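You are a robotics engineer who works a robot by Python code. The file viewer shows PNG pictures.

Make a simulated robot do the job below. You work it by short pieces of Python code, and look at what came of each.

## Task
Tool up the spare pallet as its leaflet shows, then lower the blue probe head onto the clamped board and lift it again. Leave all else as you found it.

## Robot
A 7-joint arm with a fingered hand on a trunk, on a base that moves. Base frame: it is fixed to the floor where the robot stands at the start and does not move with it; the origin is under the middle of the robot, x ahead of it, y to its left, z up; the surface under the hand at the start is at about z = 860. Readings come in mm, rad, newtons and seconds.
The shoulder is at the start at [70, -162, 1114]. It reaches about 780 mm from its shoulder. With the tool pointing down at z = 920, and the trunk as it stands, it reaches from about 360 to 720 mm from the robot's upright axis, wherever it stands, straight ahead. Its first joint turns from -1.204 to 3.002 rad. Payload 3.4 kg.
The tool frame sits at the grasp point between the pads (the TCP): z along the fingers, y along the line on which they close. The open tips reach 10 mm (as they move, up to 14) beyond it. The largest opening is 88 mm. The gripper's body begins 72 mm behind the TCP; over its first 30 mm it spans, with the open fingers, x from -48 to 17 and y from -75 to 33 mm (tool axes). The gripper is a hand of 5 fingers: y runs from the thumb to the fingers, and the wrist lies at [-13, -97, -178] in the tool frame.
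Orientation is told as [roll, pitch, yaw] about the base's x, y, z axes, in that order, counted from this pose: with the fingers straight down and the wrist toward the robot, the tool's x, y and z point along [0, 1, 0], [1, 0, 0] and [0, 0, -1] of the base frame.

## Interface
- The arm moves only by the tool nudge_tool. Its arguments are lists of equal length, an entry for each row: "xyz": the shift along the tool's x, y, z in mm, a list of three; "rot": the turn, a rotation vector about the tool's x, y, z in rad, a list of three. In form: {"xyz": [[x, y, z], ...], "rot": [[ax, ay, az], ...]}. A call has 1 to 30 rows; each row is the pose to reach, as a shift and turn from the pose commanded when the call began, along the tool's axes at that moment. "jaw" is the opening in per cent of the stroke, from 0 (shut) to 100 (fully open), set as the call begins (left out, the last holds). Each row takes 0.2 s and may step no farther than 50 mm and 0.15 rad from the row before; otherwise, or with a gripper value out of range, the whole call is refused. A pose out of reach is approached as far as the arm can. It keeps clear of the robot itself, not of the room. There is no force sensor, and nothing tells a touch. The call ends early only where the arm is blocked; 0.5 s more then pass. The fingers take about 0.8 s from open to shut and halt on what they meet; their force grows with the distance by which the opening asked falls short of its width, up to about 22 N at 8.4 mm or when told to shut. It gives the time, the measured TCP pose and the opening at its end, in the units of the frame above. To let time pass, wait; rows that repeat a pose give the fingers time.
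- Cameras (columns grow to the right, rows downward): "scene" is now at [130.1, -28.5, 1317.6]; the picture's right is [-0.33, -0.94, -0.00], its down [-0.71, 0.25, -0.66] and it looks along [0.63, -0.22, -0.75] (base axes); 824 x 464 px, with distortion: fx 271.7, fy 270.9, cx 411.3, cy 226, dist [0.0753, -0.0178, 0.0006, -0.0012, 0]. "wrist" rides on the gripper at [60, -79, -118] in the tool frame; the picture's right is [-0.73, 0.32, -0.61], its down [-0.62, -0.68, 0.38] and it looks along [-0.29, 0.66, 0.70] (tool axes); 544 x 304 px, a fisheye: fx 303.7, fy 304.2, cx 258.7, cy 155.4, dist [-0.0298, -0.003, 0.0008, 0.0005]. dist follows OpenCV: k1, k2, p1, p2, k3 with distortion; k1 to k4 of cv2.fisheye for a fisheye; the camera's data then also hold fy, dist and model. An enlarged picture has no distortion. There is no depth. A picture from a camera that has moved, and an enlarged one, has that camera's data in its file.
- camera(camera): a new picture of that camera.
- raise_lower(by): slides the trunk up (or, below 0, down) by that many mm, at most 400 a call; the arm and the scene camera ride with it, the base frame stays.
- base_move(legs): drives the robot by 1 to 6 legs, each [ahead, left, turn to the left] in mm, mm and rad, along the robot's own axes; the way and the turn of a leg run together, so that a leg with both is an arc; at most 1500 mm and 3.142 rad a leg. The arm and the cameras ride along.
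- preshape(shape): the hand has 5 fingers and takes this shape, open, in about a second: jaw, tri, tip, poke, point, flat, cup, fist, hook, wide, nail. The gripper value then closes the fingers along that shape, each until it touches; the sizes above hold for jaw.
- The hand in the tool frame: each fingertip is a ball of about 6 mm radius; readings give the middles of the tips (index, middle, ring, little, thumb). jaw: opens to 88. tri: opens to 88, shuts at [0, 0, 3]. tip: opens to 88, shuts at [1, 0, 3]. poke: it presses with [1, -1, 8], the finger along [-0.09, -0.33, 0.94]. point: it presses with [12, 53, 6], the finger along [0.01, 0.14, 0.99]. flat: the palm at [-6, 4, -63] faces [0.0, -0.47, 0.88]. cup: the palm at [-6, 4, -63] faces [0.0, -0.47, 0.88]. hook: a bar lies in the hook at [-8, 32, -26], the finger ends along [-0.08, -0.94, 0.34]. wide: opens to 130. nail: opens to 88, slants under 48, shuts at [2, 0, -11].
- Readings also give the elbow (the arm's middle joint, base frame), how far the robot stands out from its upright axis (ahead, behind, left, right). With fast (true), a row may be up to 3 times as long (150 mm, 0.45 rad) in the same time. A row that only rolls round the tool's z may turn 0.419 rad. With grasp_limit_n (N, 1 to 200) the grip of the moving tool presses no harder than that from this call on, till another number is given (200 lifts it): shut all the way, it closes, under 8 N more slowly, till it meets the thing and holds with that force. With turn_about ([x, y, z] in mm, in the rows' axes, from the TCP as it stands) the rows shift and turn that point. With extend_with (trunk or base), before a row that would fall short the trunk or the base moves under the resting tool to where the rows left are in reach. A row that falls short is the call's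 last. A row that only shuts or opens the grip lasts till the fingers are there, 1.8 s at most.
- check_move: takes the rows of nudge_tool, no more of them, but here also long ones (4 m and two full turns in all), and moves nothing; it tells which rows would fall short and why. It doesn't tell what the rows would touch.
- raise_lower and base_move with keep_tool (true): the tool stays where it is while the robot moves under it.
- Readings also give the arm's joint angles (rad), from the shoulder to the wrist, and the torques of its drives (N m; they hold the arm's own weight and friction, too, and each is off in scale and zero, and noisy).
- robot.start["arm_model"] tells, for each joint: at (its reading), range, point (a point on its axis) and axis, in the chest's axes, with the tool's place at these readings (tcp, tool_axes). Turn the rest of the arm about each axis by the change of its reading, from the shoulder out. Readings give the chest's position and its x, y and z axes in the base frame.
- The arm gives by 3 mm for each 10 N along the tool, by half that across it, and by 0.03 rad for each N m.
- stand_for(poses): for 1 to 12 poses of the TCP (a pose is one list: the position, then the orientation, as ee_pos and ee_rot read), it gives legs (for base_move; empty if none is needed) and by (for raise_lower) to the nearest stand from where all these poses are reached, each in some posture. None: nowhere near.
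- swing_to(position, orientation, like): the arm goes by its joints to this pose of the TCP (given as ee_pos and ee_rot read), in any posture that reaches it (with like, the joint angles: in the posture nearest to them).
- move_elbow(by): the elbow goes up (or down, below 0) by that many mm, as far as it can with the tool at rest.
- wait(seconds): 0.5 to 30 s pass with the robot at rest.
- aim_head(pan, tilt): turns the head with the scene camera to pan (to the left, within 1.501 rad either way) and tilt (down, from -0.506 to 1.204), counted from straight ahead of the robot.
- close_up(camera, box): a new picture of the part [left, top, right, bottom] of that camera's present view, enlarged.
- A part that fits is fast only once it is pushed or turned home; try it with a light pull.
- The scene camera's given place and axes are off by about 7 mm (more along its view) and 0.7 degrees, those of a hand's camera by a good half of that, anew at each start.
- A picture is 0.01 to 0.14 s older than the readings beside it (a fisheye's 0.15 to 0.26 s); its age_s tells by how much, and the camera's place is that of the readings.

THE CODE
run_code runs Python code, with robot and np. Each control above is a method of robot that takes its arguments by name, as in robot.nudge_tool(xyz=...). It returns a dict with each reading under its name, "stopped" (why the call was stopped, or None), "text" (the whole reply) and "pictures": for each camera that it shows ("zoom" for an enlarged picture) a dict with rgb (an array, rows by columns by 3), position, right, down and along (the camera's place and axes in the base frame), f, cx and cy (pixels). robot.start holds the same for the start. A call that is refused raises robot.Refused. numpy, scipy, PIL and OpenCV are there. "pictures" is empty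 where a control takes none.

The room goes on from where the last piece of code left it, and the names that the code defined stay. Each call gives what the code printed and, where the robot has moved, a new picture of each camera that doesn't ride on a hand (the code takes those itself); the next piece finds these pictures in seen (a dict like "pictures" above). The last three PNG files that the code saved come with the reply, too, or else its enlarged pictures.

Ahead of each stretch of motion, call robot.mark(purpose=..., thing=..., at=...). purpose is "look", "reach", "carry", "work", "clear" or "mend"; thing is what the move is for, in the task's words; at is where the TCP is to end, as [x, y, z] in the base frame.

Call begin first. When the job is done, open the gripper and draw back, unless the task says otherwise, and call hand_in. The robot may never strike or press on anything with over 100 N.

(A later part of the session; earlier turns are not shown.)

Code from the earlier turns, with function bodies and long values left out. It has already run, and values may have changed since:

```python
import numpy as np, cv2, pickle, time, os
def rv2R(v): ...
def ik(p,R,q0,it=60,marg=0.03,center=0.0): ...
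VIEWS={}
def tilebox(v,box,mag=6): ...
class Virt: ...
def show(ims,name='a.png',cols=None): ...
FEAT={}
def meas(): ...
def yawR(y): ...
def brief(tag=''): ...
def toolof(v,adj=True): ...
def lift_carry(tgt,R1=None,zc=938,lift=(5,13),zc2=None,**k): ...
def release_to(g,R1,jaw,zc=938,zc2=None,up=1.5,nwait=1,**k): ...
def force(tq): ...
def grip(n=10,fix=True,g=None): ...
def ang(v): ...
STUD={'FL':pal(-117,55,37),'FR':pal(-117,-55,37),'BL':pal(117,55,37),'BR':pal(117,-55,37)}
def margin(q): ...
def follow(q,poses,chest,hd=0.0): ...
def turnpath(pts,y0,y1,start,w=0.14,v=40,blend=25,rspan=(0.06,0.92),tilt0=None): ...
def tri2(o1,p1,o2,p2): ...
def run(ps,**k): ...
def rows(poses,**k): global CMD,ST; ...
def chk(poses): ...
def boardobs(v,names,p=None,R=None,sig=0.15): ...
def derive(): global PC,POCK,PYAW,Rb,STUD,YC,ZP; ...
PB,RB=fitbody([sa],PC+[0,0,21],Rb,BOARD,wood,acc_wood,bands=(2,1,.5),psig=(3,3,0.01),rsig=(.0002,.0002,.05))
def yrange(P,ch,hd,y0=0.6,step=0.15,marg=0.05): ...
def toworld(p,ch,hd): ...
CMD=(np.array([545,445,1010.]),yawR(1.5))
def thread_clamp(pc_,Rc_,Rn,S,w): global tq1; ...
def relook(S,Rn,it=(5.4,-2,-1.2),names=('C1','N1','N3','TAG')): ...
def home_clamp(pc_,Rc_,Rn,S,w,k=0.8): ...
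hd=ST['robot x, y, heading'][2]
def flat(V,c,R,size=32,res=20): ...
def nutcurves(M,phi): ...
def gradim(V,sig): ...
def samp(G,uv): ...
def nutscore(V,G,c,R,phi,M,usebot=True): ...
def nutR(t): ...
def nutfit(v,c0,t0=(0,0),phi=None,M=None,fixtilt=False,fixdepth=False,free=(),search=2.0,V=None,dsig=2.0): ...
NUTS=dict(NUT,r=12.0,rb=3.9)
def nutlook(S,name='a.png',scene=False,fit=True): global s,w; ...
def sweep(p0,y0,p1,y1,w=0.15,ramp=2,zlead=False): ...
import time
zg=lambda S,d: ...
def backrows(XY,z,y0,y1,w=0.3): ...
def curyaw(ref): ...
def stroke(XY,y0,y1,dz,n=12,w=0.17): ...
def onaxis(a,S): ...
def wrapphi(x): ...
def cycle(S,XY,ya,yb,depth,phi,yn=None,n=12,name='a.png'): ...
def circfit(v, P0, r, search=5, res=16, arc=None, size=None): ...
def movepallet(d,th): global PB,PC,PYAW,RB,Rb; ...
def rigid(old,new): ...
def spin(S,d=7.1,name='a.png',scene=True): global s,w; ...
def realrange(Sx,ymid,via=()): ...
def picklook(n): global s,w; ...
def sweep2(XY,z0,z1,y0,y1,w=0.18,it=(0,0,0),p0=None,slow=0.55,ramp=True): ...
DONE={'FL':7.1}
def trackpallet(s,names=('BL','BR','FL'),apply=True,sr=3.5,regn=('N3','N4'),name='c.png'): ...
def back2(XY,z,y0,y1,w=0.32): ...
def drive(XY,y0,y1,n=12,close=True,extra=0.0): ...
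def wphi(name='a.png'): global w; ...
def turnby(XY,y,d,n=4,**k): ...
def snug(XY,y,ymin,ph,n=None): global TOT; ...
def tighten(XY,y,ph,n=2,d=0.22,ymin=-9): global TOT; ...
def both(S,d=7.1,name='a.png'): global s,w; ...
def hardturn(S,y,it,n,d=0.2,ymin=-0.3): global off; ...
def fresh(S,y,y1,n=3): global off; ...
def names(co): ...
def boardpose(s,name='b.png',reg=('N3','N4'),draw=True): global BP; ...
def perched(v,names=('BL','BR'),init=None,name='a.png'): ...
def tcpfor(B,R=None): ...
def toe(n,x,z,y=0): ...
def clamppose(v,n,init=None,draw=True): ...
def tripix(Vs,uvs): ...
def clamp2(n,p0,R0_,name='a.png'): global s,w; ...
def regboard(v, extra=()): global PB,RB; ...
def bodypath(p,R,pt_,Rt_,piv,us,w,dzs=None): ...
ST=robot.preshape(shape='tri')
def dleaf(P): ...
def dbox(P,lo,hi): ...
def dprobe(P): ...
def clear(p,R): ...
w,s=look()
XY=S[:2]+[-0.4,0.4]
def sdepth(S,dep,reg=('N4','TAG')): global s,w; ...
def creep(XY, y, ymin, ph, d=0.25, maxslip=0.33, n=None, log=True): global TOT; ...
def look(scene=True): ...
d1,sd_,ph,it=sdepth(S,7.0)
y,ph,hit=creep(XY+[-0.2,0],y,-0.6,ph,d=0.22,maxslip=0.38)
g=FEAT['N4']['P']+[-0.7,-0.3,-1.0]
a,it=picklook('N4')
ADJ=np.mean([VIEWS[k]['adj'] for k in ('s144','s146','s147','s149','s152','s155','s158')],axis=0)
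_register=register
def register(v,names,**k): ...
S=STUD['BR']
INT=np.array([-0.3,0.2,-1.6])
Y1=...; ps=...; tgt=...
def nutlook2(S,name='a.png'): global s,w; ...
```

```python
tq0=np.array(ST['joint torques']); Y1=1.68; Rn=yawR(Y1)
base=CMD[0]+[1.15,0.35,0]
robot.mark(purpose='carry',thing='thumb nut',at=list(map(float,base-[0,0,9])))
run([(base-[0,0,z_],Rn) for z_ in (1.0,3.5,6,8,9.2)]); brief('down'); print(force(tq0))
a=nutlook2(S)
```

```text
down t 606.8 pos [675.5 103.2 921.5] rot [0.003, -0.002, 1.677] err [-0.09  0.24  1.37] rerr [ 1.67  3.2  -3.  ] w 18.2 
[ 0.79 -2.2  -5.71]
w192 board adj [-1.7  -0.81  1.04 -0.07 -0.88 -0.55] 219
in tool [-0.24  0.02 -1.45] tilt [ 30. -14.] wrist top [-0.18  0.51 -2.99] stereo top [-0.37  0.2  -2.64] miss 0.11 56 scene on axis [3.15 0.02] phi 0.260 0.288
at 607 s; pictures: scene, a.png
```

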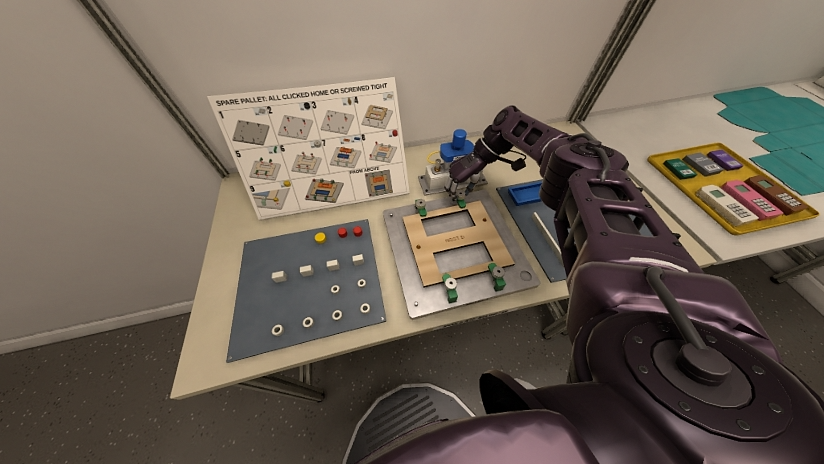

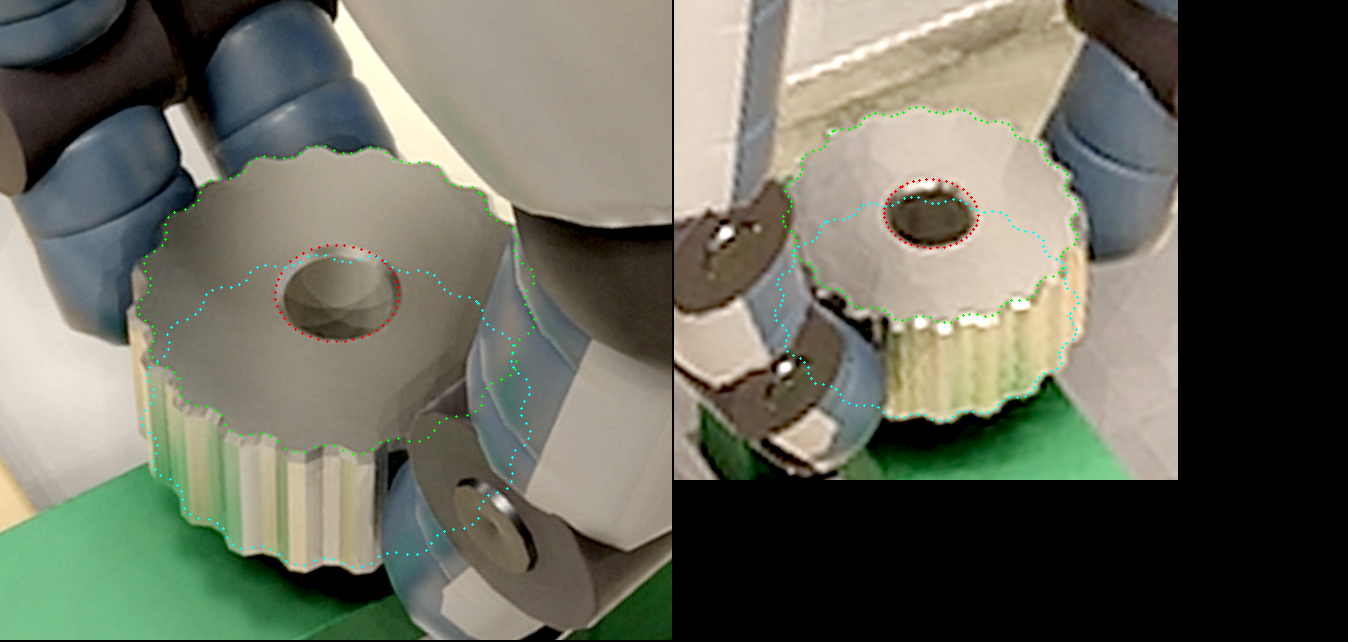

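```python
XY=S[:2]+[-0.1,0.4]; z=CMD[0][2]; YA,YB=1.7,-1.82
ps=sweep2(XY,z,z-0.8,Y1,YB,w=.19,p0=CMD[0]); print(min(clear(*q_)[0] for q_ in ps))
robot.mark(purpose='work',thing='thumb nut',at=list(map(float,ps[-1][0])))
phi0=a['phi']; run(ps); brief('stroke'); TOT=Y1-YB; dep=2.8+TOT/2/np.pi
back2(XY,zg(S,dep),YB,YA); d0,sd_,phi1,it=sdepth(S,dep); print('>> total %.2f depth %.2f (exp %.2f) side %.2f lag %.3f'%(TOT,d0,dep,sd_,wrapphi(phi1-(phi0-TOT))),it); phi0=phi1
for i in range(6):
    drive(XY,YA,YB); TOT+=YA-YB; dep=2.8+TOT/2/np.pi
    f=np.array(ST['fingertips'])
    if abs(f[4,0])>3 or f[4,1]>-13: print('fingers off'); break
    back2(XY,zg(S,dep),YB,YA); d1,sd_,phi1,it=sdepth(S,dep)
    print('>> total %.2f depth %.2f (exp %.2f) side %.2f lag %.3f'%(TOT,d1,dep,sd_,wrapphi(phi1-(phi0-(YA-YB)))),it)
    bad=d1-d0<0.2; d0,phi0=d1,phi1
    if d1>6.75 or np.hypot(*it[:2])>2.5 or bad: break
```

```text
26.2188291005682
stroke t 611.3 pos [673.7 101.5 922.4] rot [0.0, -0.001, -1.821] err [-1.5  -1.15  3.07] rerr [-0.97  0.25 -1.  ] w 18.4 
>> total 3.50 depth 3.66 (exp 3.36) side 0.20 lag 0.075 [-0.19 -0.4  -1.17]
stroke t 621.2 pos [674.4 101.9 921.9] rot [0.007, -0.005, -1.82] err [-0.8  -0.75  0.59] rerr [-6.57 -5.55  0.02] w 18.2 
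   tips [ 7.1 14.3] [-6.7 14.9] [  0.2 -17.1]
>> total 7.02 depth 4.29 (exp 3.92) side 0.07 lag 0.003 [-0.12 -0.16 -1.3 ]
stroke t 631.6 pos [674.3 102.1 920.2] rot [0.002, -0.001, -1.817] err [-0.9  -0.55 -0.55] rerr [-1.46 -1.69  3.  ] w 17.2 
   tips [ 6.9 14.1] [-8.1 13. ] [ -0.1 -17.4]
>> total 10.54 depth 4.86 (exp 4.48) side 0.11 lag 0.031 [-0.13 -0.13 -1.33]
stroke t 642.6 pos [675.8 102.3 919.5] rot [0.0, -0.002, -1.813] err [ 0.6  -0.35 -0.69] rerr [-1.94  0.49  7.  ] w 19.6 
   tips [ 6.8 14.9] [-7.7 13.7] [ -0.5 -17.2]
>> total 14.06 depth 5.41 (exp 5.04) side 0.33 lag 0.047 [-0.98  0.2  -1.96]
stroke t 653.1 pos [676.  102.9 920.5] rot [0.0, 0.002, -1.825] err [0.8  0.25 0.87] rerr [ 1.94 -0.5  -5.  ] w 18.8 
   tips [ 6.4 15.8] [-7.7 15.2] [ -1.1 -16.2]
>> total 17.58 depth 5.94 (exp 5.60) side 0.24 lag 0.142 [ 0.03  0.51 -1.7 ]
stroke t 663.9 pos [674.5 102.7 919.1] rot [-0.001, -0.002, -1.82] err [-0.7   0.05  0.03] rerr [-1.69  1.46 -0.  ] w 18.9 
   tips [ 7.6 14.1] [-6.5 14. ] [ -0.4 -16.6]
>> total 21.10 depth 6.43 (exp 6.16) side 0.35 lag 0.067 [-0.14 -0.51 -1.06]
stroke t 674.4 pos [674.7 102.7 919.8] rot [0.001, 0.002, -1.824] err [-0.5   0.05  1.29] rerr [ 1.69 -1.47 -4.  ] w 17.3 
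   tips [ 7. 14.] [-7.2 15.3] [ -0.5 -17.2]
>> total 24.62 depth 7.12 (exp 6.72) side 0.10 lag 0.010 [-1.02  0.59 -2.25]
at 679 s; pictures: scene, a.png
```

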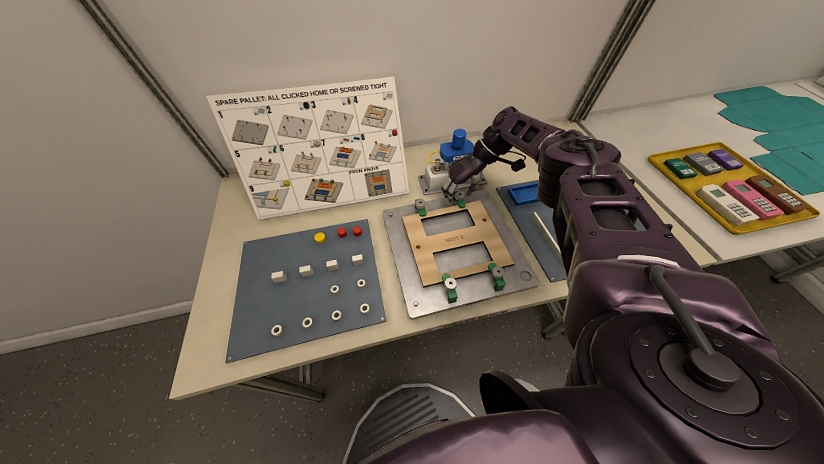

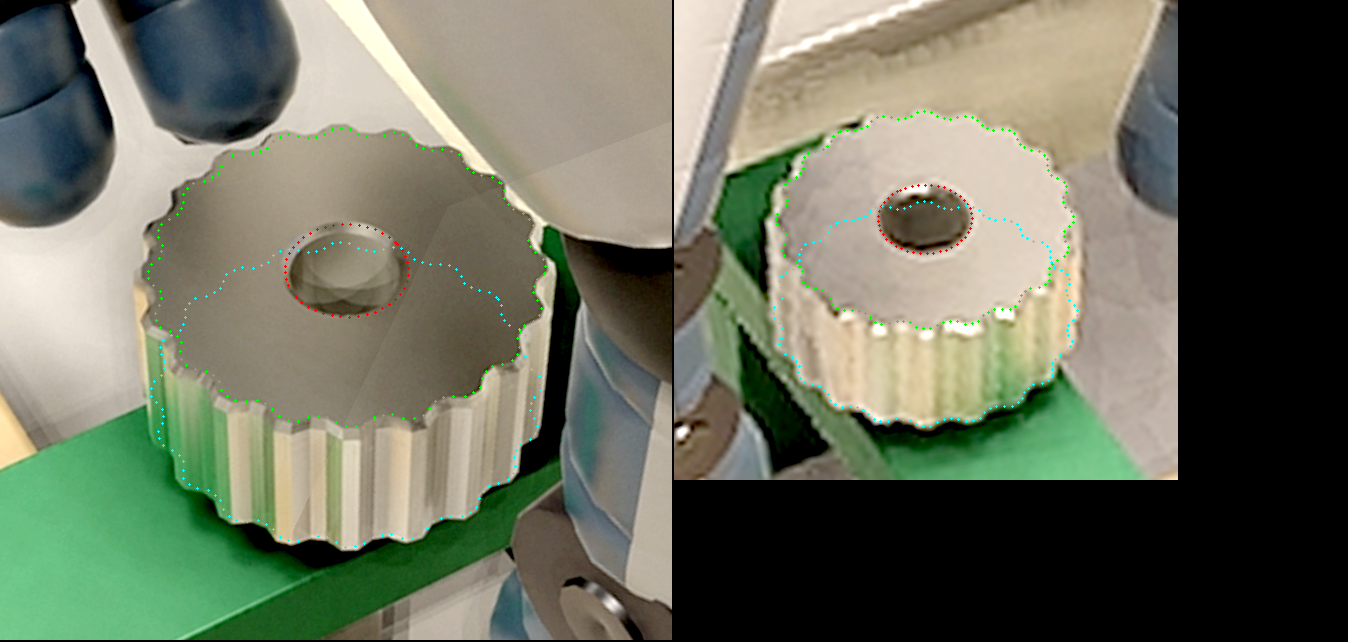

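```python
drive(XY,YA,0.9,n=14); TOT+=0.8
ph,it,sc=wphi(); print(TOT,ph,it,sc,'lag',wrapphi(ph-(phi0-0.8)))
y,ph,hit=creep(XY,0.9,-1.8,ph,d=0.22,maxslip=0.36,n=22); print(y,hit)
```

```text
stroke t 681.9 pos [676.2 102.6 917.3] rot [0.002, 0.0, 0.9] err [ 1.   -0.05 -1.08] rerr [1.24 1.57 0.  ] w 17.2 
   tips [ 8.1 14.3] [-7.8 14.1] [ -1.4 -16.6]
25.419999999999998 0.11869853957376986 [-0.16  0.74 -2.04] 346.7349761597866 lag 0.08624970783728958
   yaw 0.68 total 25.67 phi 0.187 turned 0.245 slip 0.00 in tool [-0.33  0.64 -2.05] sc 367 tips [ 7.5 14.3] [-7.8 14.1] [ -1.4 -16.6]
   yaw 0.46 total 25.90 phi 0.266 turned 0.235 slip 0.00 in tool [ 0.18  0.69 -1.85] sc 363 tips [ 7.5 14.3] [-7.4 13.5] [  0.3 -17.5]
   yaw 0.24 total 26.08 phi 0.087 turned 0.179 slip 0.03 in tool [ 0.    0.54 -1.82] sc 367 tips [ 7.5 14.3] [-8.  12.9] [ -1.9 -16.7]
   yaw 0.02 total 26.27 phi 0.209 turned 0.193 slip 0.04 in tool [-0.14  0.69 -2.  ] sc 371 tips [ 8.3 14.2] [-8.  12.9] [ -0.5 -15.4]
   yaw -0.20 total 26.44 phi 0.045 turned 0.163 slip 0.09 in tool [-0.23  0.49 -1.91] sc 404 tips [ 7.8 13.9] [-8.  12.9] [ -1.7 -15.7]
   yaw -0.42 total 26.65 phi 0.146 turned 0.213 slip 0.08 in tool [-0.65  0.45 -2.07] sc 426 tips [ 6.6 13.8] [-8.  12.9] [ -1.7 -15.7]
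   yaw -0.64 total 26.77 phi 0.022 turned 0.124 slip 0.15 in tool [-0.41  0.56 -2.04] sc 419 tips [ 6.6 13.8] [-7.8 13.2] [ -3.4 -15.9]
   yaw -0.86 total 26.85 phi 0.260 turned 0.075 slip 0.27 in tool [-0.87  0.3  -2.07] sc 467 tips [ 7.2 13. ] [-6.4 15.2] [  5.6 -15. ]
   yaw -1.08 total 26.89 phi 0.218 turned 0.043 slip 0.41 in tool [ 2.16  1.83 -1.73] sc 239 tips [6.7 6.6] [-6.3 11.2] [11.9  2.9]
-1.0799999999999998 True
at 692 s; pictures: scene, a.png
```

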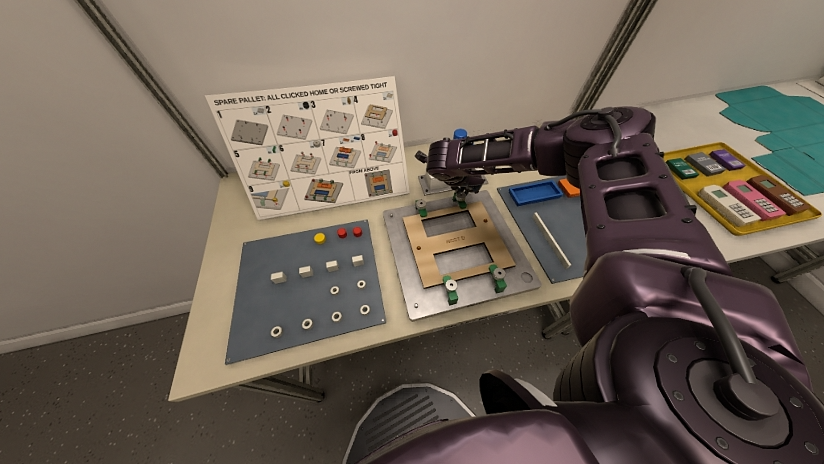

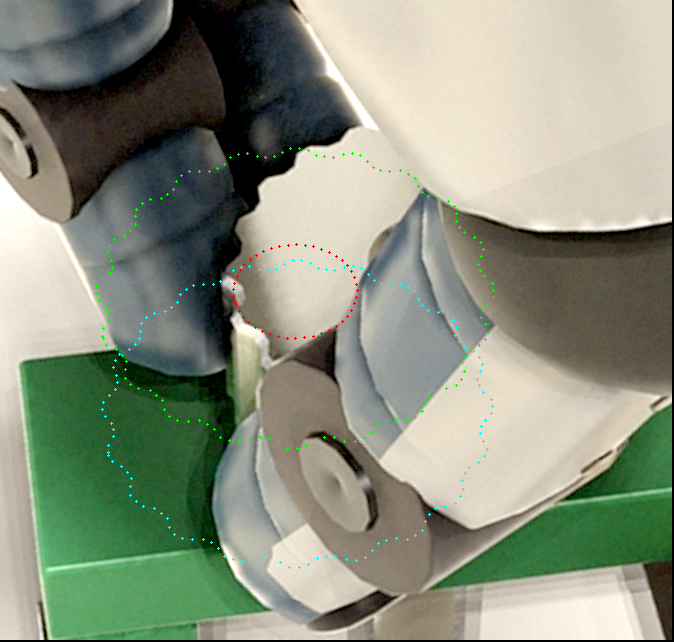

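```python
w,s=look(); register(s,[]); DONE.update(FL=7.1,BL=7.45,FR=6.9)
x=trackpallet(s,apply=False,sr=6,names=('BL','FL','TAG'),regn=None)
print(toolof(w)[0],meas()[0],CMD[0],ST['joint torques'])
```

```text
phi BL 0.209
   BL [-1.02 -0.9 ] 511.1
   phi FL 0.31
   FL [-1.06 -0.27] 657.78
   TAG [-1.57 -0.23] 0.87
shift [-1.19 -0.58] turn -0.0028 res [ 0.01  0.01 -0.    0.02 -0.01 -0.03]
[680.5   99.42 917.35] [680.9  99.8 917.6] [675.2  102.65 918.07] [9.37, 1.4, 2.35, 2.46, 1.27, -1.9, -0.52]
at 692 s; pictures: c.png
```

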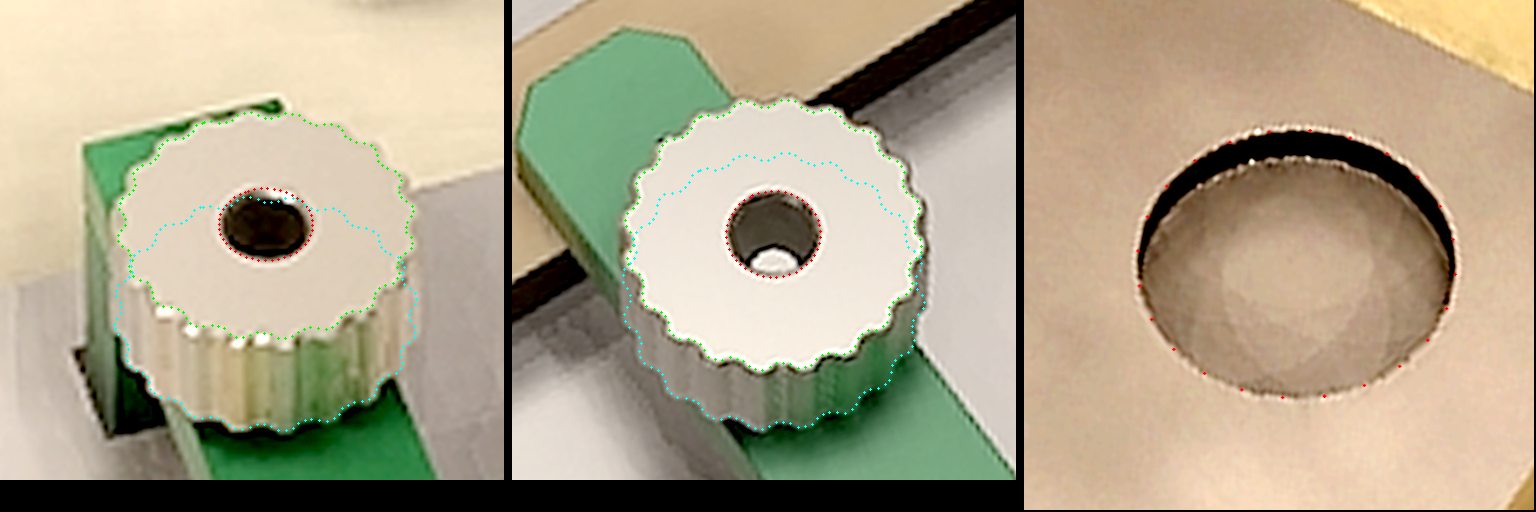

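```python
for k in ['s144','s145','s146','s147','s149','s150','s151','s152','s155','s158','s161','s164','s167','s182']:
    v=VIEWS[k]; P_=STUD['FL']+[0,0,7.9]
    V=Virt(v,P_-[0,0,3],42,40,12,1.5); b=nutfit(v,P_,M=NUTS,fixdepth=True,fixtilt=True,V=V,search=1.2); print(k,v['st']['t'] if isinstance(v['st'],dict) and 't' in v['st'] else '',round(b['phi'],3),np.round(onaxis(b,STUD['FL']),2),int(b['sc']))
```

```text
s144 436.7 0.136 [7.13 0.01] 648
s145 438.7 0.139 [6.95 0.08] 654
s146 443.0 0.138 [7.1  0.12] 657
s147 446.4 0.137 [7.02 0.12] 660
s149 454.5 0.138 [7.01 0.07] 665
s150 456.4 0.165 [6.98 0.  ] 663
s151 459.1 0.176 [6.91 0.03] 668
s152 462.0 0.174 [7.05 0.11] 665
s155 469.5 0.185 [6.29 1.11] 348
s158 475.7 0.208 [6.51 1.05] 348
s161 482.4 0.236 [6.92 0.01] 668
s164 493.4 0.254 [7.48 0.32] 664
s167 504.6 0.251 [6.94 0.01] 670
s182 584.9 0.296 [6.84 0.03] 668
at 692 s; pictures: none, as the robot has not moved
```

```python
for k,v in list(VIEWS.items()):
    if v['cam']!='scene' or int(k[1:])<186: continue
    out=[]
    for n in ('BL','FL','FR'):
        P_=STUD[n]+[0,0,15-DONE[n]]
        V=Virt(v,P_-[0,0,3],42,40,12,1.5); b=nutfit(v,P_,M=NUTS,fixdepth=True,fixtilt=True,V=V,search=1.6); out.append('%s %.3f (%d)'%(n,b['phi'],b['sc']))
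    print(k,v['st']['t'],out)
```

```text
s190 599.2 ['BL 0.001 (125)', 'FL 0.185 (114)', 'FR 0.216 (19)']
s191 605.5 ['BL 0.194 (535)', 'FL 0.247 (348)', 'FR 0.123 (258)']
s192 606.8 ['BL 0.197 (545)', 'FL 0.032 (336)', 'FR 0.149 (251)']
s193 615.0 ['BL 0.200 (534)', 'FL 0.260 (354)', 'FR 0.286 (255)']
s194 625.8 ['BL 0.202 (529)', 'FL 0.265 (350)', 'FR 0.138 (260)']
s195 636.3 ['BL 0.202 (540)', 'FL 0.264 (368)', 'FR 0.159 (250)']
s196 647.1 ['BL 0.191 (528)', 'FL 0.296 (376)', 'FR 0.120 (254)']
s197 657.7 ['BL 0.203 (539)', 'FL 0.013 (368)', 'FR 0.108 (254)']
s198 668.5 ['BL 0.193 (535)', 'FL 0.017 (372)', 'FR 0.226 (246)']
s199 679.2 ['BL 0.198 (524)', 'FL 0.024 (341)', 'FR 0.144 (247)']
s210 692.2 ['BL 0.209 (511)', 'FL 0.310 (657)', 'FR 0.167 (594)']
at 692 s; pictures: none, as the robot has not moved
```

```python
movepallet(x[:2],x[2]); BP=(PB+[0.3,0,0],rv2R([0,0,-0.002])@RB)
c=CMD[0]; Rc=CMD[1]; h=np.array([680.5,99.6])
ps=[(np.r_[h,c[2]+3],Rc),(np.r_[h+(Rc@[2,0,0])[:2],c[2]+11],Rc),(np.r_[h+(Rc@[1,0,0])[:2],c[2]+20],Rc)]
S=STUD['FR']; XY=S[:2]+[-0.3,0.3]; g=np.r_[XY,zg(S,7.0)]; y=3.4
ps+=turnpath([[h[0]-15,h[1],952],[g[0],g[1],945],g],-1.08,y,ps[-1],w=0.145,rspan=(0.03,0.93))
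print(len(ps),min(clear(*q_)[0] for q_ in ps)); print(chk(ps[::2]+[ps[-1]]))
q=np.array(ST['joint angles']); m,q2=follow(q,ps,np.array(ST['chest position']),hd); print(m,q2)
```

```text
pallet now [553.41 148.29 874.43] 0.06774464387454304
37 50.53913091921645
every row is in reach
fingertips at the last pose, as now bent (base frame): [[435.0, 77.0, 916.0], [427.0, 89.0, 916.0], [437.0, 108.0, 973.0], [437.0, 117.0, 977.0], [440.0, 74.0, 922.0]]
0.020000000000000018 [ 1.64  1.12 -2.33  1.89  1.82 -1.39 -2.51]
at 692 s; pictures: scene
```

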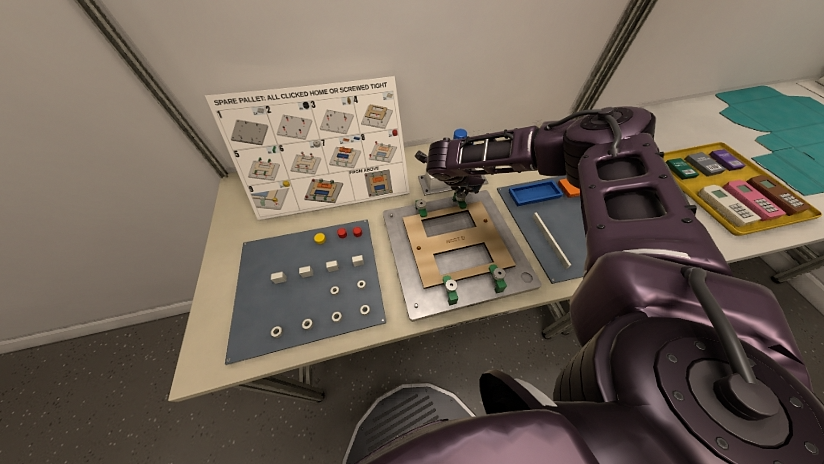

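```python
y=3.3
ps=[(np.r_[h,c[2]+3],Rc),(np.r_[h+(Rc@[2,0,0])[:2],c[2]+11],Rc),(np.r_[h+(Rc@[1,0,0])[:2],c[2]+20],Rc)]
ps+=turnpath([[h[0]-15,h[1],952],[g[0],g[1],948],g],-1.08,y,ps[-1],w=0.21,rspan=(0.03,0.9)); print(len(ps))
robot.mark(purpose='reach',thing='thumb nut',at=list(map(float,g)))
run(ps,jaw=47,fast=True); brief('at nut')
def creep(XY,y,ymin,ph,d=0.2,maxslip=0.33,n=None):
    global TOT
    slip=0; moved=0
    while y-d>=ymin-1e-6:
        k=dict(jaw=0,grasp_limit_n=n) if n else {}; n=None
        p0=CMD[0].copy(); p1=np.r_[XY,p0[2]-d/2/np.pi]
        rows([(p0+(p1-p0)*x,yawR(y-d*x)) for x in (.25,.7,1)],**k); y-=d
        ph2,it,sc=wphi(); f=np.array(ST['fingertips']); mv=(ph-ph2+.04)%(np.pi/10)-.04; ph=ph2
        slip=max(0,slip*0.93+d-mv-0.01); moved+=mv
        print('   yaw %.2f moved %.2f phi %.3f turned %.3f slip %.2f'%(y,moved,ph2,mv,slip),'in tool',it,'sc %d'%sc,'tips',f[0,:2],f[1,:2],f[4,:2])
        if slip>maxslip or np.hypot(*it[:2])>2.3 or sc<280 or f[4,1]>-13.5 or f[4,0]>2.2: return y,ph,True
    return y,ph,False
ph,it,sc=wphi(); print(ph,it,sc)
w,s=look(); register(s,[]); x=trackpallet(s,apply=False,sr=2,names=('BL','FL'),regn=None)
```

```text
27
at nut t 698.8 pos [440.7  87.1 917.7] rot [-0.001, 0.0, -2.984] err [ 0.71  1.32 -0.53] rerr [ 0.99  0.16 -0.81] w 41.3 
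0.16903102654423993 [-0.44 -0.29 -1.45] 586.5296822400607
   phi BL 0.2
   BL [0.   0.45] 541.52
   phi FL 0.308
   FL [0.15 0.52] 664.87
shift [0.06 0.48] turn -0.0003 res [ 0.08  0.01 -0.08 -0.01]
at 699 s; pictures: scene, a.png, c.png
```

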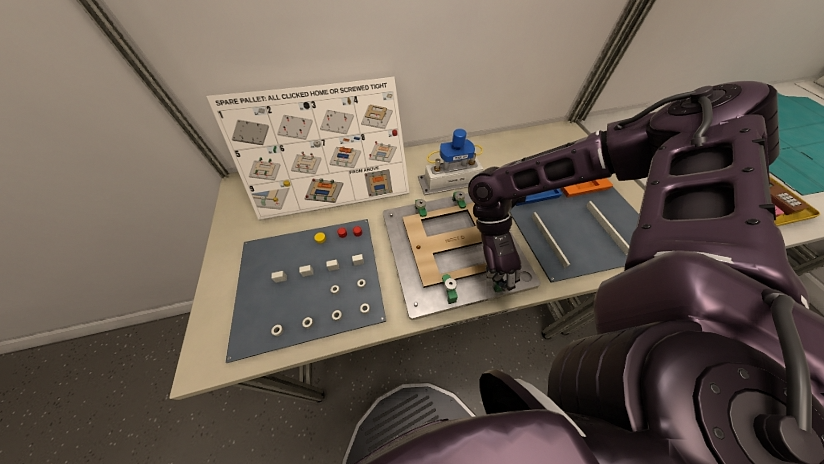

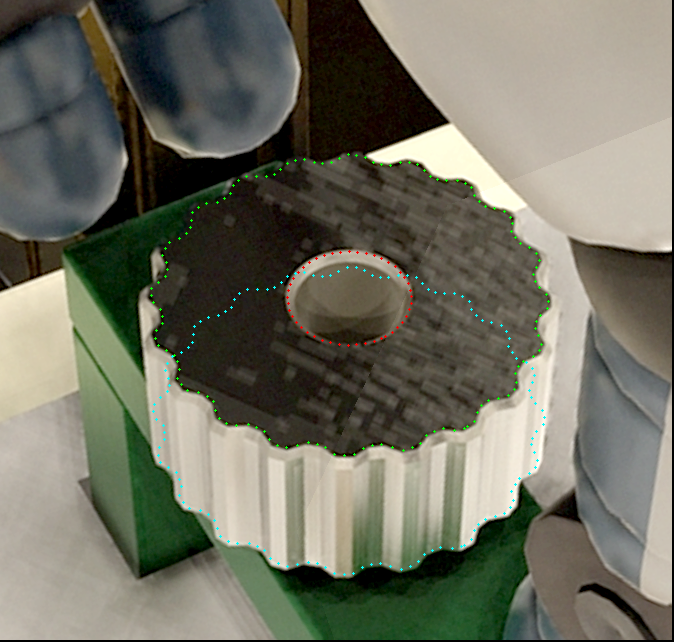

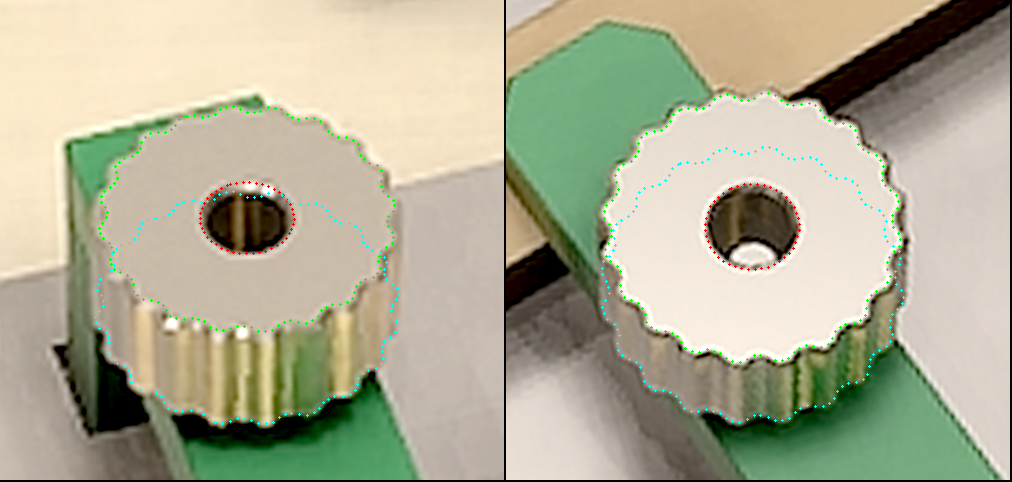

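```python
movepallet(x[:2],x[2]); BP=(PB+[0.3,0,0],rv2R([0,0,-0.002])@RB); S=STUD['FR']; XY=S[:2]+[-0.5,0.2]
robot.mark(purpose='work',thing='thumb nut',at=list(map(float,CMD[0])))
rows([CMD],jaw=0,grasp_limit_n=22)
y,ph,hit=creep(XY,y,1.2,ph,d=0.22); print(y,hit)
```

```text
pallet now [553.47 148.77 874.43] 0.06748617489100611
   yaw 3.08 moved 0.14 phi 0.025 turned 0.144 slip 0.07 in tool [-0.14  0.63 -1.96] sc 481 tips [ 7.4 14.6] [-7.2 15.2] [ -0.6 -16.3]
   yaw 2.86 moved 0.35 phi 0.134 turned 0.205 slip 0.07 in tool [-0.62  0.27 -1.93] sc 418 tips [ 7.5 14. ] [-8.1 13.7] [ -1.  -16.9]
   yaw 2.64 moved 0.49 phi 0.309 turned 0.139 slip 0.13 in tool [-0.47  0.24 -1.83] sc 417 tips [ 7.5 14. ] [-6.1 14.4] [ -0.1 -16. ]
   yaw 2.42 moved 0.71 phi 0.090 turned 0.219 slip 0.11 in tool [-0.38  0.21 -1.77] sc 432 tips [ 8.4 12.8] [-6.1 14.4] [ -2.2 -16.2]
   yaw 2.20 moved 0.91 phi 0.203 turned 0.201 slip 0.11 in tool [-0.37  0.24 -1.79] sc 400 tips [ 8.4 12.8] [-5.8 15.2] [ -2.2 -16.2]
   yaw 1.98 moved 1.09 phi 0.026 turned 0.177 slip 0.14 in tool [-0.26  0.3  -1.78] sc 396 tips [ 8.4 12.8] [-5.8 15.2] [ -1.  -16.1]
   yaw 1.76 moved 1.22 phi 0.208 turned 0.132 slip 0.21 in tool [-0.21  0.33 -1.78] sc 372 tips [ 9.2 13.1] [-5.8 15.2] [ -1.8 -15.9]
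   yaw 1.54 moved 1.28 phi 0.145 turned 0.063 slip 0.34 in tool [ 0.91  2.06 -2.48] sc 198 tips [4.7 6.8] [-7.3  9. ] [11.7  9.3]
1.539999999999999 True
at 709 s; pictures: scene, a.png
```

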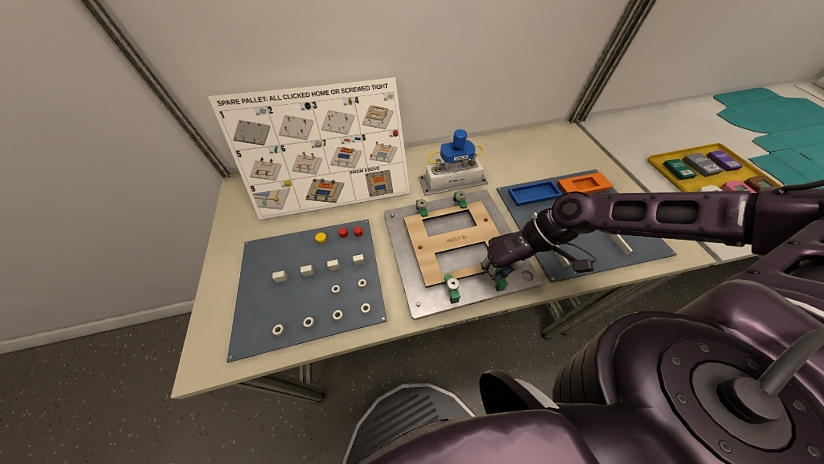

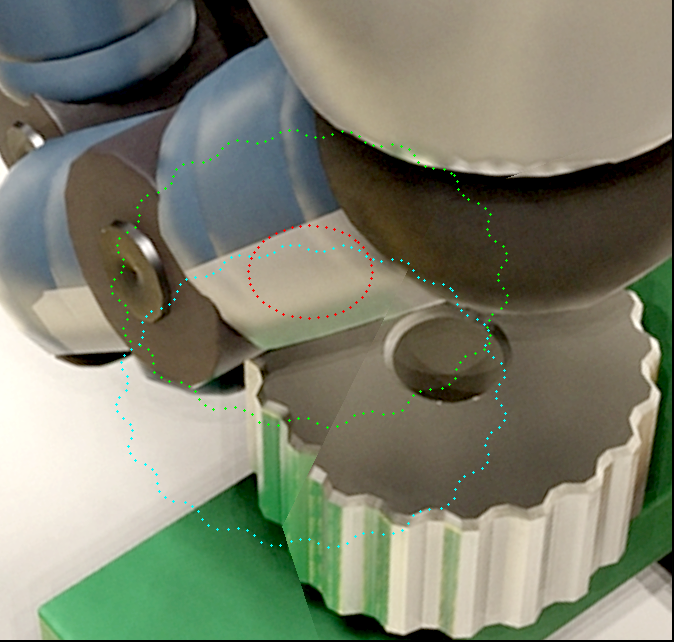

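```python
w,s=look(); register(s,[]); DONE.update(BR=7.45,FL=6.95)
x=trackpallet(s,apply=True,sr=7,names=('BL','FL','BR','TAG'),regn=None); BP=(PB+[0.3,0,0],rv2R([0,0,-0.002])@RB); boardpose(s,reg=None)
print(toolof(w)[0],meas()[0],CMD[0],ST['joint torques'],STUD)
```

```text
phi BL 0.212
   BL [-0.6  -1.37] 525.74
   phi FL 0.001
   FL [-0.39 -3.8 ] 663.41
   phi BR 0.304
   BR [ 0.64 -1.26] 505.63
   TAG [ 1.5  -3.77] 0.9
shift [ 0.09 -2.54] turn 0.0105 res [ 0.03  0.01 -0.01  0.   -0.06 -0.02  0.04  0.  ]
pallet now [553.56 146.22 874.43] 0.07794575071945459
board off [ 0.59 -0.11 -0.38] rot mrad [-0.2  0.4 -2.3] far edge up -0.4
[438.45  91.84 918.76] [436.6  92.2 916.9] [439.83  86.19 917.95] [4.39, 4.6, 4.83, -2.99, -0.93, 0.61, -0.44] {'FL': array([432.52, 191.95, 911.43]), 'FR': array([441.09,  82.26, 911.43]), 'BL': array([666.04, 210.18, 911.43]), 'BR': array([674.61, 100.5 , 911.43])}
at 709 s; pictures: b.png
```

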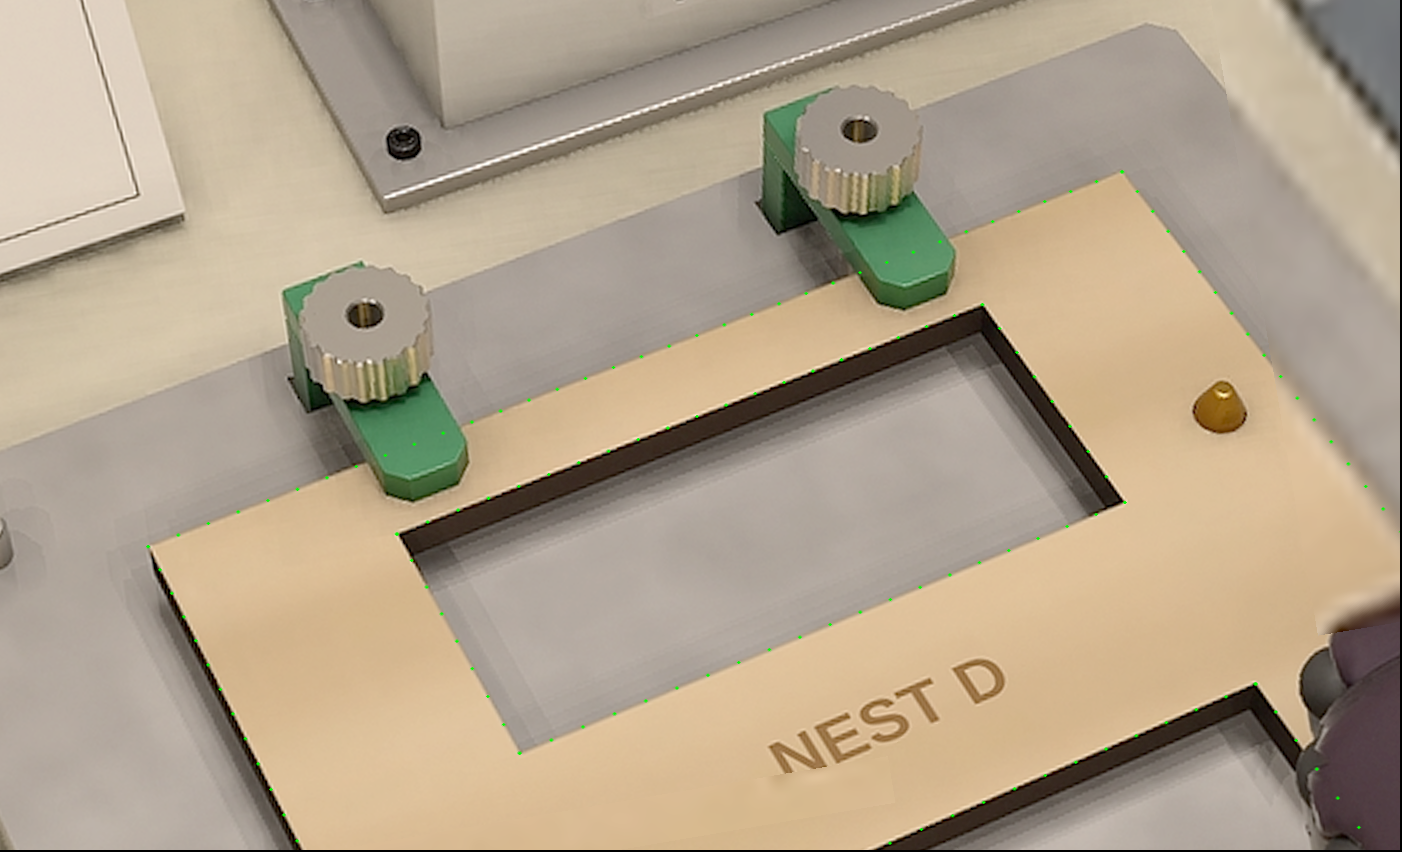

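```python
c=CMD[0]; Rc=CMD[1]; h=np.array([437.5,92.0])
ps=[(np.r_[h,c[2]+3],Rc),(np.r_[h+(Rc@[2,0,0])[:2],c[2]+11],Rc),(np.r_[h+(Rc@[1,0,0])[:2],c[2]+19],Rc)]
S=STUD['FL']; XY=S[:2]+[-0.6,0.1]; g=np.r_[XY,zg(S,7.0)]; y=2.5
ps+=turnpath([[h[0],h[1]+8,946],[g[0],g[1],944],g],1.54,y,ps[-1],rspan=(0.05,0.85)); print(len(ps))
robot.mark(purpose='reach',thing='thumb nut',at=list(map(float,g)))
run(ps,jaw=47); brief('at nut')
def creep(XY,y,ymin,ph,d=0.15,maxslip=0.24,n=None):
    slip=0; moved=0
    while y-d>=ymin-1e-6:
        k=dict(jaw=0,grasp_limit_n=n) if n else {}; n=None
        p0=CMD[0].copy(); p1=np.r_[XY,p0[2]]
        rows([(p0+(p1-p0)*x,yawR(y-d*x)) for x in (.4,1)],**k); y-=d
        ph2,it,sc=wphi(); f=np.array(ST['fingertips']); mv=(ph-ph2+.07)%(np.pi/10)-.07; ph=ph2
        slip+=d-mv; moved+=mv
        print('   yaw %.2f moved %.2f phi %.3f turned %.3f slip %.2f'%(y,moved,ph2,mv,slip),'in tool',it,'sc %d'%sc,'tips',f[0,:2],f[1,:2],f[4,:2])
        if slip>maxslip or np.hypot(*it[:2])>2.3 or sc<280 or f[4,1]>-13.5 or f[4,0]>2.2: return y,ph,True
    return y,ph,False
w,s=look(); register(s,[]); DONE['FR']=7.1; x=trackpallet(s,apply=False,sr=2,names=('BL','BR'),regn=None)
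ph,it,sc=wphi(); print(ph,it,sc)
```

```text
13
at nut t 712.3 pos [431.6 193.2 917.9] rot [-0.001, -0.001, 2.497] err [-0.32  1.15 -0.33] rerr [ 1.4  0.2 -3. ] w 42.2 
   phi BL 0.217
   BL [-0.03 -0.1 ] 533.82
   phi BR 0.091
   BR [-0.83  2.45] 228.97
shift [-0.48  1.82] turn -0.0055 res [-0.1  1.3  0.1 -1.3]
0.010468682038198826 [ 0.97 -0.17 -0.87] 544.0668888184987
at 712 s; pictures: scene, c.png, a.png
```

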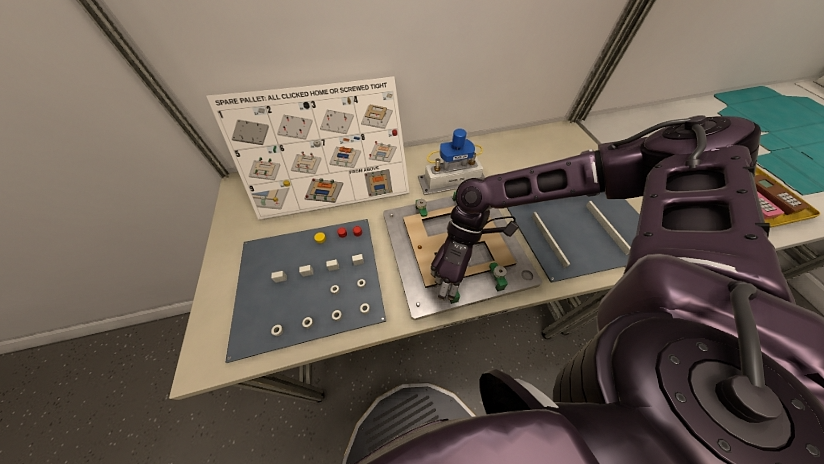

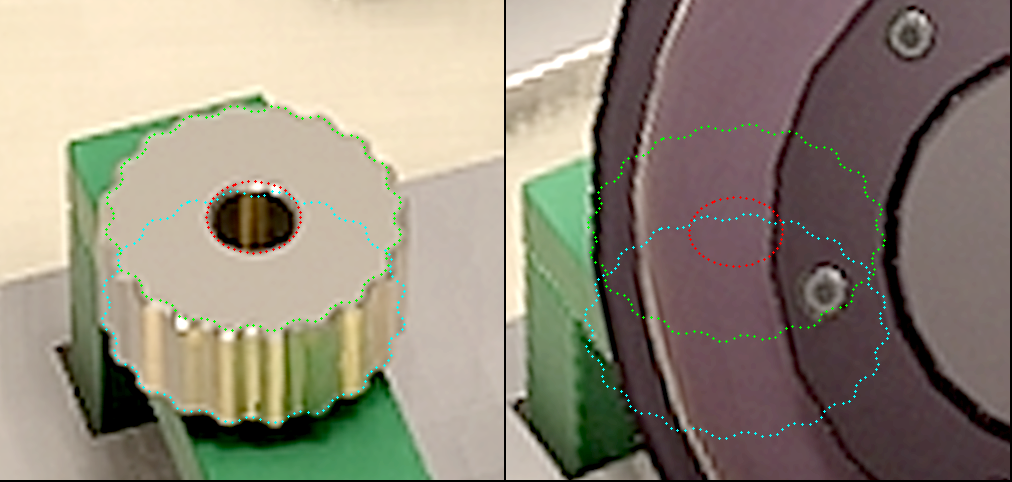

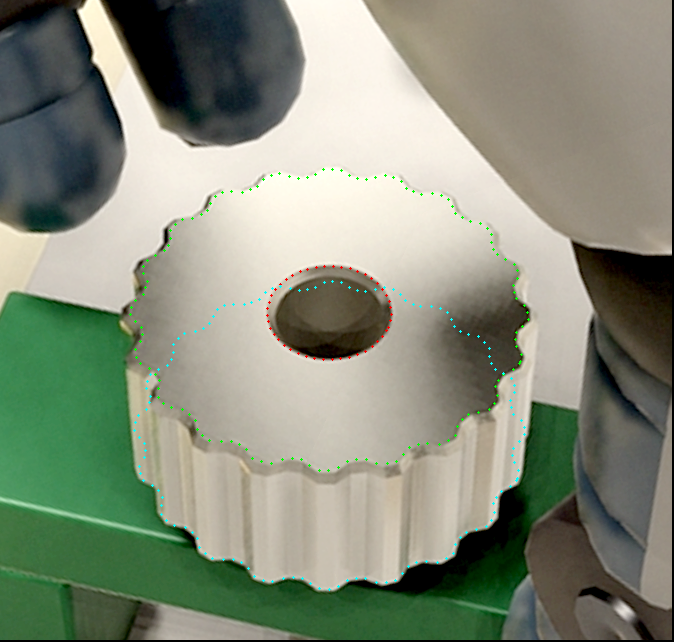

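```python
robot.mark(purpose='work',thing='thumb nut',at=list(map(float,CMD[0])))
rows([CMD],jaw=0,grasp_limit_n=22)
y,ph,hit=creep(XY,y,1.2,ph,maxslip=0.26); print(y,hit)
```

```text
yaw 2.35 moved 0.01 phi 0.000 turned 0.010 slip 0.14 in tool [ 0.4   0.22 -1.42] sc 465 tips [ 9.1 14.1] [-7.9 14.1] [ -2.1 -15.6]
   yaw 2.20 moved 0.07 phi 0.250 turned 0.064 slip 0.23 in tool [-0.39 -0.24 -1.46] sc 454 tips [ 9.1 12.9] [-7.9 14.1] [ -3.5 -16.9]
   yaw 2.05 moved 0.17 phi 0.155 turned 0.095 slip 0.28 in tool [-0.37 -0.29 -1.42] sc 462 tips [ 9.1 12.9] [-7.9 14.1] [ -3.5 -16.9]
2.0500000000000003 True
at 717 s; pictures: scene, a.png
```

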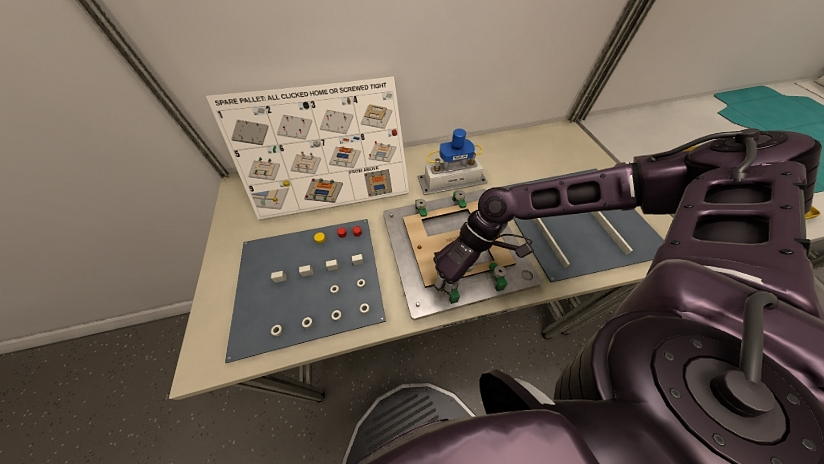

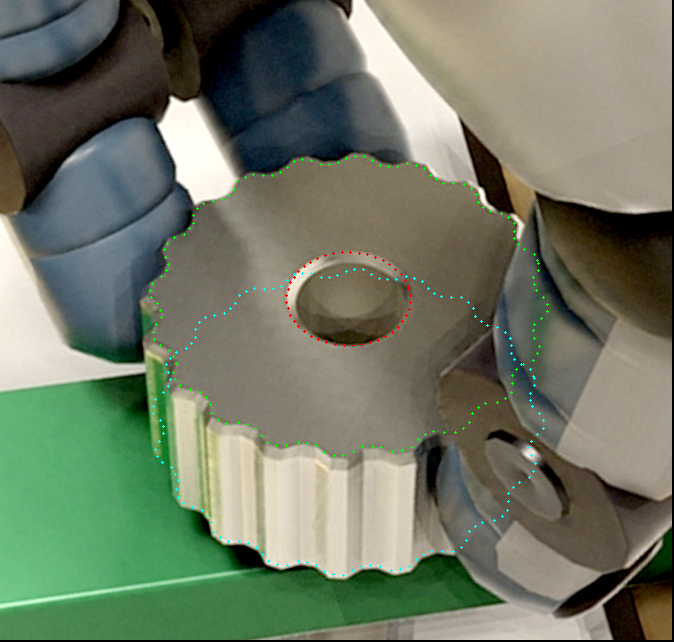

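```python
def okyaws(P,ch,hd,ys):
    Rz=rv2R([0,0,-hd]); out=[]
    for y_ in ys:
        best=-1
        for q0_ in ([1.3,.5,-1.8,1.2,1.2,-.8,0],[1.6,.4,-2.2,1.5,.6,-.9,1.5]):
            q,e,er=ik(Rz@(np.array(P,float)-ch),Rz@yawR(y_),q0_,it=35,center=.3,marg=.04)
            if e<1 and er<.01: best=max(best,margin(q)); break
        if best>0: out.append(y_)
    return out
TG=dict(orange=([665,-260,885],[0.]),blue=([660,-120,885],[0.]),far=([606,150,905],[.08]),near=([501,142,905],[.08]),cap1=([639,386,880],[0.,.5,1.]),cap2=([642,425,880],[0.,.5,1.]),tag=([637,481,878],[0.,.5,1.]),pegF=([417,270,900],[0.,.5,1.,1.5]),pegB=([673,290,900],[0.,.5,1.]),rec=([436,10,885],[0.,.5,1.,1.5]),knob=([786,87,1015],[0.,.5,-.5,1.]),knobup=([786,87,1080],[0.,.5,-.5,1.]),mid=([553,146,1060],[0.,.5,-.5,1.]))
t0=time.time()
for by,hd_,cz in [(320,.25,1272),(320,-.3,1272),(220,0,1272),(220,0,1170),(160,0,1272),(160,0,1170),(160,.25,1170),(100,.25,1170),(200,.25,1170)]:
    ch_=np.array([85,by,cz],float); print(by,hd_,cz,{k:okyaws(P_,ch_,hd_,ys) for k,(P_,ys) in TG.items()})
print(time.time()-t0)
```

```text
320 0.25 1272 {'orange': [], 'blue': [0.0], 'far': [0.08], 'near': [0.08], 'cap1': [0.0, 0.5, 1.0], 'cap2': [0.0, 0.5, 1.0], 'tag': [0.0, 0.5, 1.0], 'pegF': [0.5, 1.0, 1.5], 'pegB': [0.0, 0.5, 1.0], 'rec': [0.0, 0.5, 1.0, 1.5], 'knob': [0.0, 0.5, -0.5], 'knobup': [0.0, 0.5, -0.5], 'mid': [0.0, 0.5, 1.0]}
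320 -0.3 1272 {'orange': [], 'blue': [], 'far': [0.08], 'near': [0.08], 'cap1': [0.0, 0.5, 1.0], 'cap2': [0.5], 'tag': [], 'pegF': [0.0, 0.5, 1.0, 1.5], 'pegB': [0.0, 0.5, 1.0], 'rec': [0.0, 0.5, 1.0, 1.5], 'knob': [], 'knobup': [], 'mid': [0.0, 0.5, -0.5, 1.0]}
220 0 1272 {'orange': [0.0], 'blue': [0.0], 'far': [0.08], 'near': [0.08], 'cap1': [0.0, 0.5, 1.0], 'cap2': [0.5, 1.0], 'tag': [], 'pegF': [0.0, 0.5, 1.0, 1.5], 'pegB': [0.0, 0.5, 1.0], 'rec': [0.0, 0.5, 1.0, 1.5], 'knob': [0.0, 0.5, -0.5], 'knobup': [0.0, 0.5, -0.5], 'mid': [0.0, 0.5, -0.5, 1.0]}
220 0 1170 {'orange': [0.0], 'blue': [0.0], 'far': [0.08], 'near': [0.08], 'cap1': [0.0, 0.5, 1.0], 'cap2': [0.0, 0.5, 1.0], 'tag': [], 'pegF': [0.0, 0.5, 1.0, 1.5], 'pegB': [0.0, 0.5, 1.0], 'rec': [0.5, 1.0, 1.5], 'knob': [0.0, 0.5, -0.5], 'knobup': [0.0, 0.5, -0.5], 'mid': [0.0, 0.5, -0.5, 1.0]}
160 0 1272 {'orange': [0.0], 'blue': [0.0], 'far': [0.08], 'near': [0.08], 'cap1': [], 'cap2': [], 'tag': [], 'pegF': [0.0, 0.5, 1.0, 1.5], 'pegB': [0.0, 0.5, 1.0], 'rec': [0.0, 0.5, 1.0, 1.5], 'knob': [0.0, 0.5, -0.5], 'knobup': [0.0, 0.5, -0.5], 'mid': [0.0, 0.5, -0.5, 1.0]}
160 0 1170 {'orange': [0.0], 'blue': [0.0], 'far': [0.08], 'near': [0.08], 'cap1': [0.5, 1.0], 'cap2': [], 'tag': [], 'pegF': [0.0, 0.5, 1.0, 1.5], 'pegB': [0.0, 0.5, 1.0], 'rec': [1.0, 1.5], 'knob': [0.0, 0.5, -0.5], 'knobup': [0.0, 0.5, -0.5], 'mid': [0.0, 0.5, -0.5, 1.0]}
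160 0.25 1170 {'orange': [0.0], 'blue': [0.0], 'far': [0.08], 'near': [0.08], 'cap1': [0.0, 0.5, 1.0], 'cap2': [0.0, 0.5, 1.0], 'tag': [0.5, 1.0], 'pegF': [0.0, 0.5, 1.0, 1.5], 'pegB': [0.0, 0.5, 1.0], 'rec': [1.0, 1.5], 'knob': [0.0, 0.5, -0.5, 1.0], 'knobup': [0.0, 0.5, -0.5, 1.0], 'mid': [0.0, 0.5, -0.5, 1.0]}
100 0.25 1170 {'orange': [0.0], 'blue': [0.0], 'far': [0.08], 'near': [0.08], 'cap1': [0.0, 0.5, 1.0], 'cap2': [0.5, 1.0], 'tag': [], 'pegF': [0.0, 0.5, 1.0, 1.5], 'pegB': [0.0, 0.5, 1.0], 'rec': [1.5], 'knob': [0.0, 0.5, -0.5, 1.0], 'knobup': [0.0, 0.5, -0.5, 1.0], 'mid': [0.0, 0.5, -0.5, 1.0]}
200 0.25 1170 {'orange': [0.0], 'blue': [0.0], 'far': [0.08], 'near': [], 'cap1': [0.0, 0.5, 1.0], 'cap2': [0.0, 0.5, 1.0], 'tag': [0.0, 0.5, 1.0], 'pegF': [0.0, 1.5], 'pegB': [0.0, 0.5, 1.0], 'rec': [1.0, 1.5], 'knob': [0.0, 0.5, -0.5, 1.0], 'knobup': [0.0, 0.5, -0.5, 1.0], 'mid': [0.0, 0.5, -0.5, 1.0]}
6.342506408691406
at 717 s; pictures: none, as the robot has not moved
```

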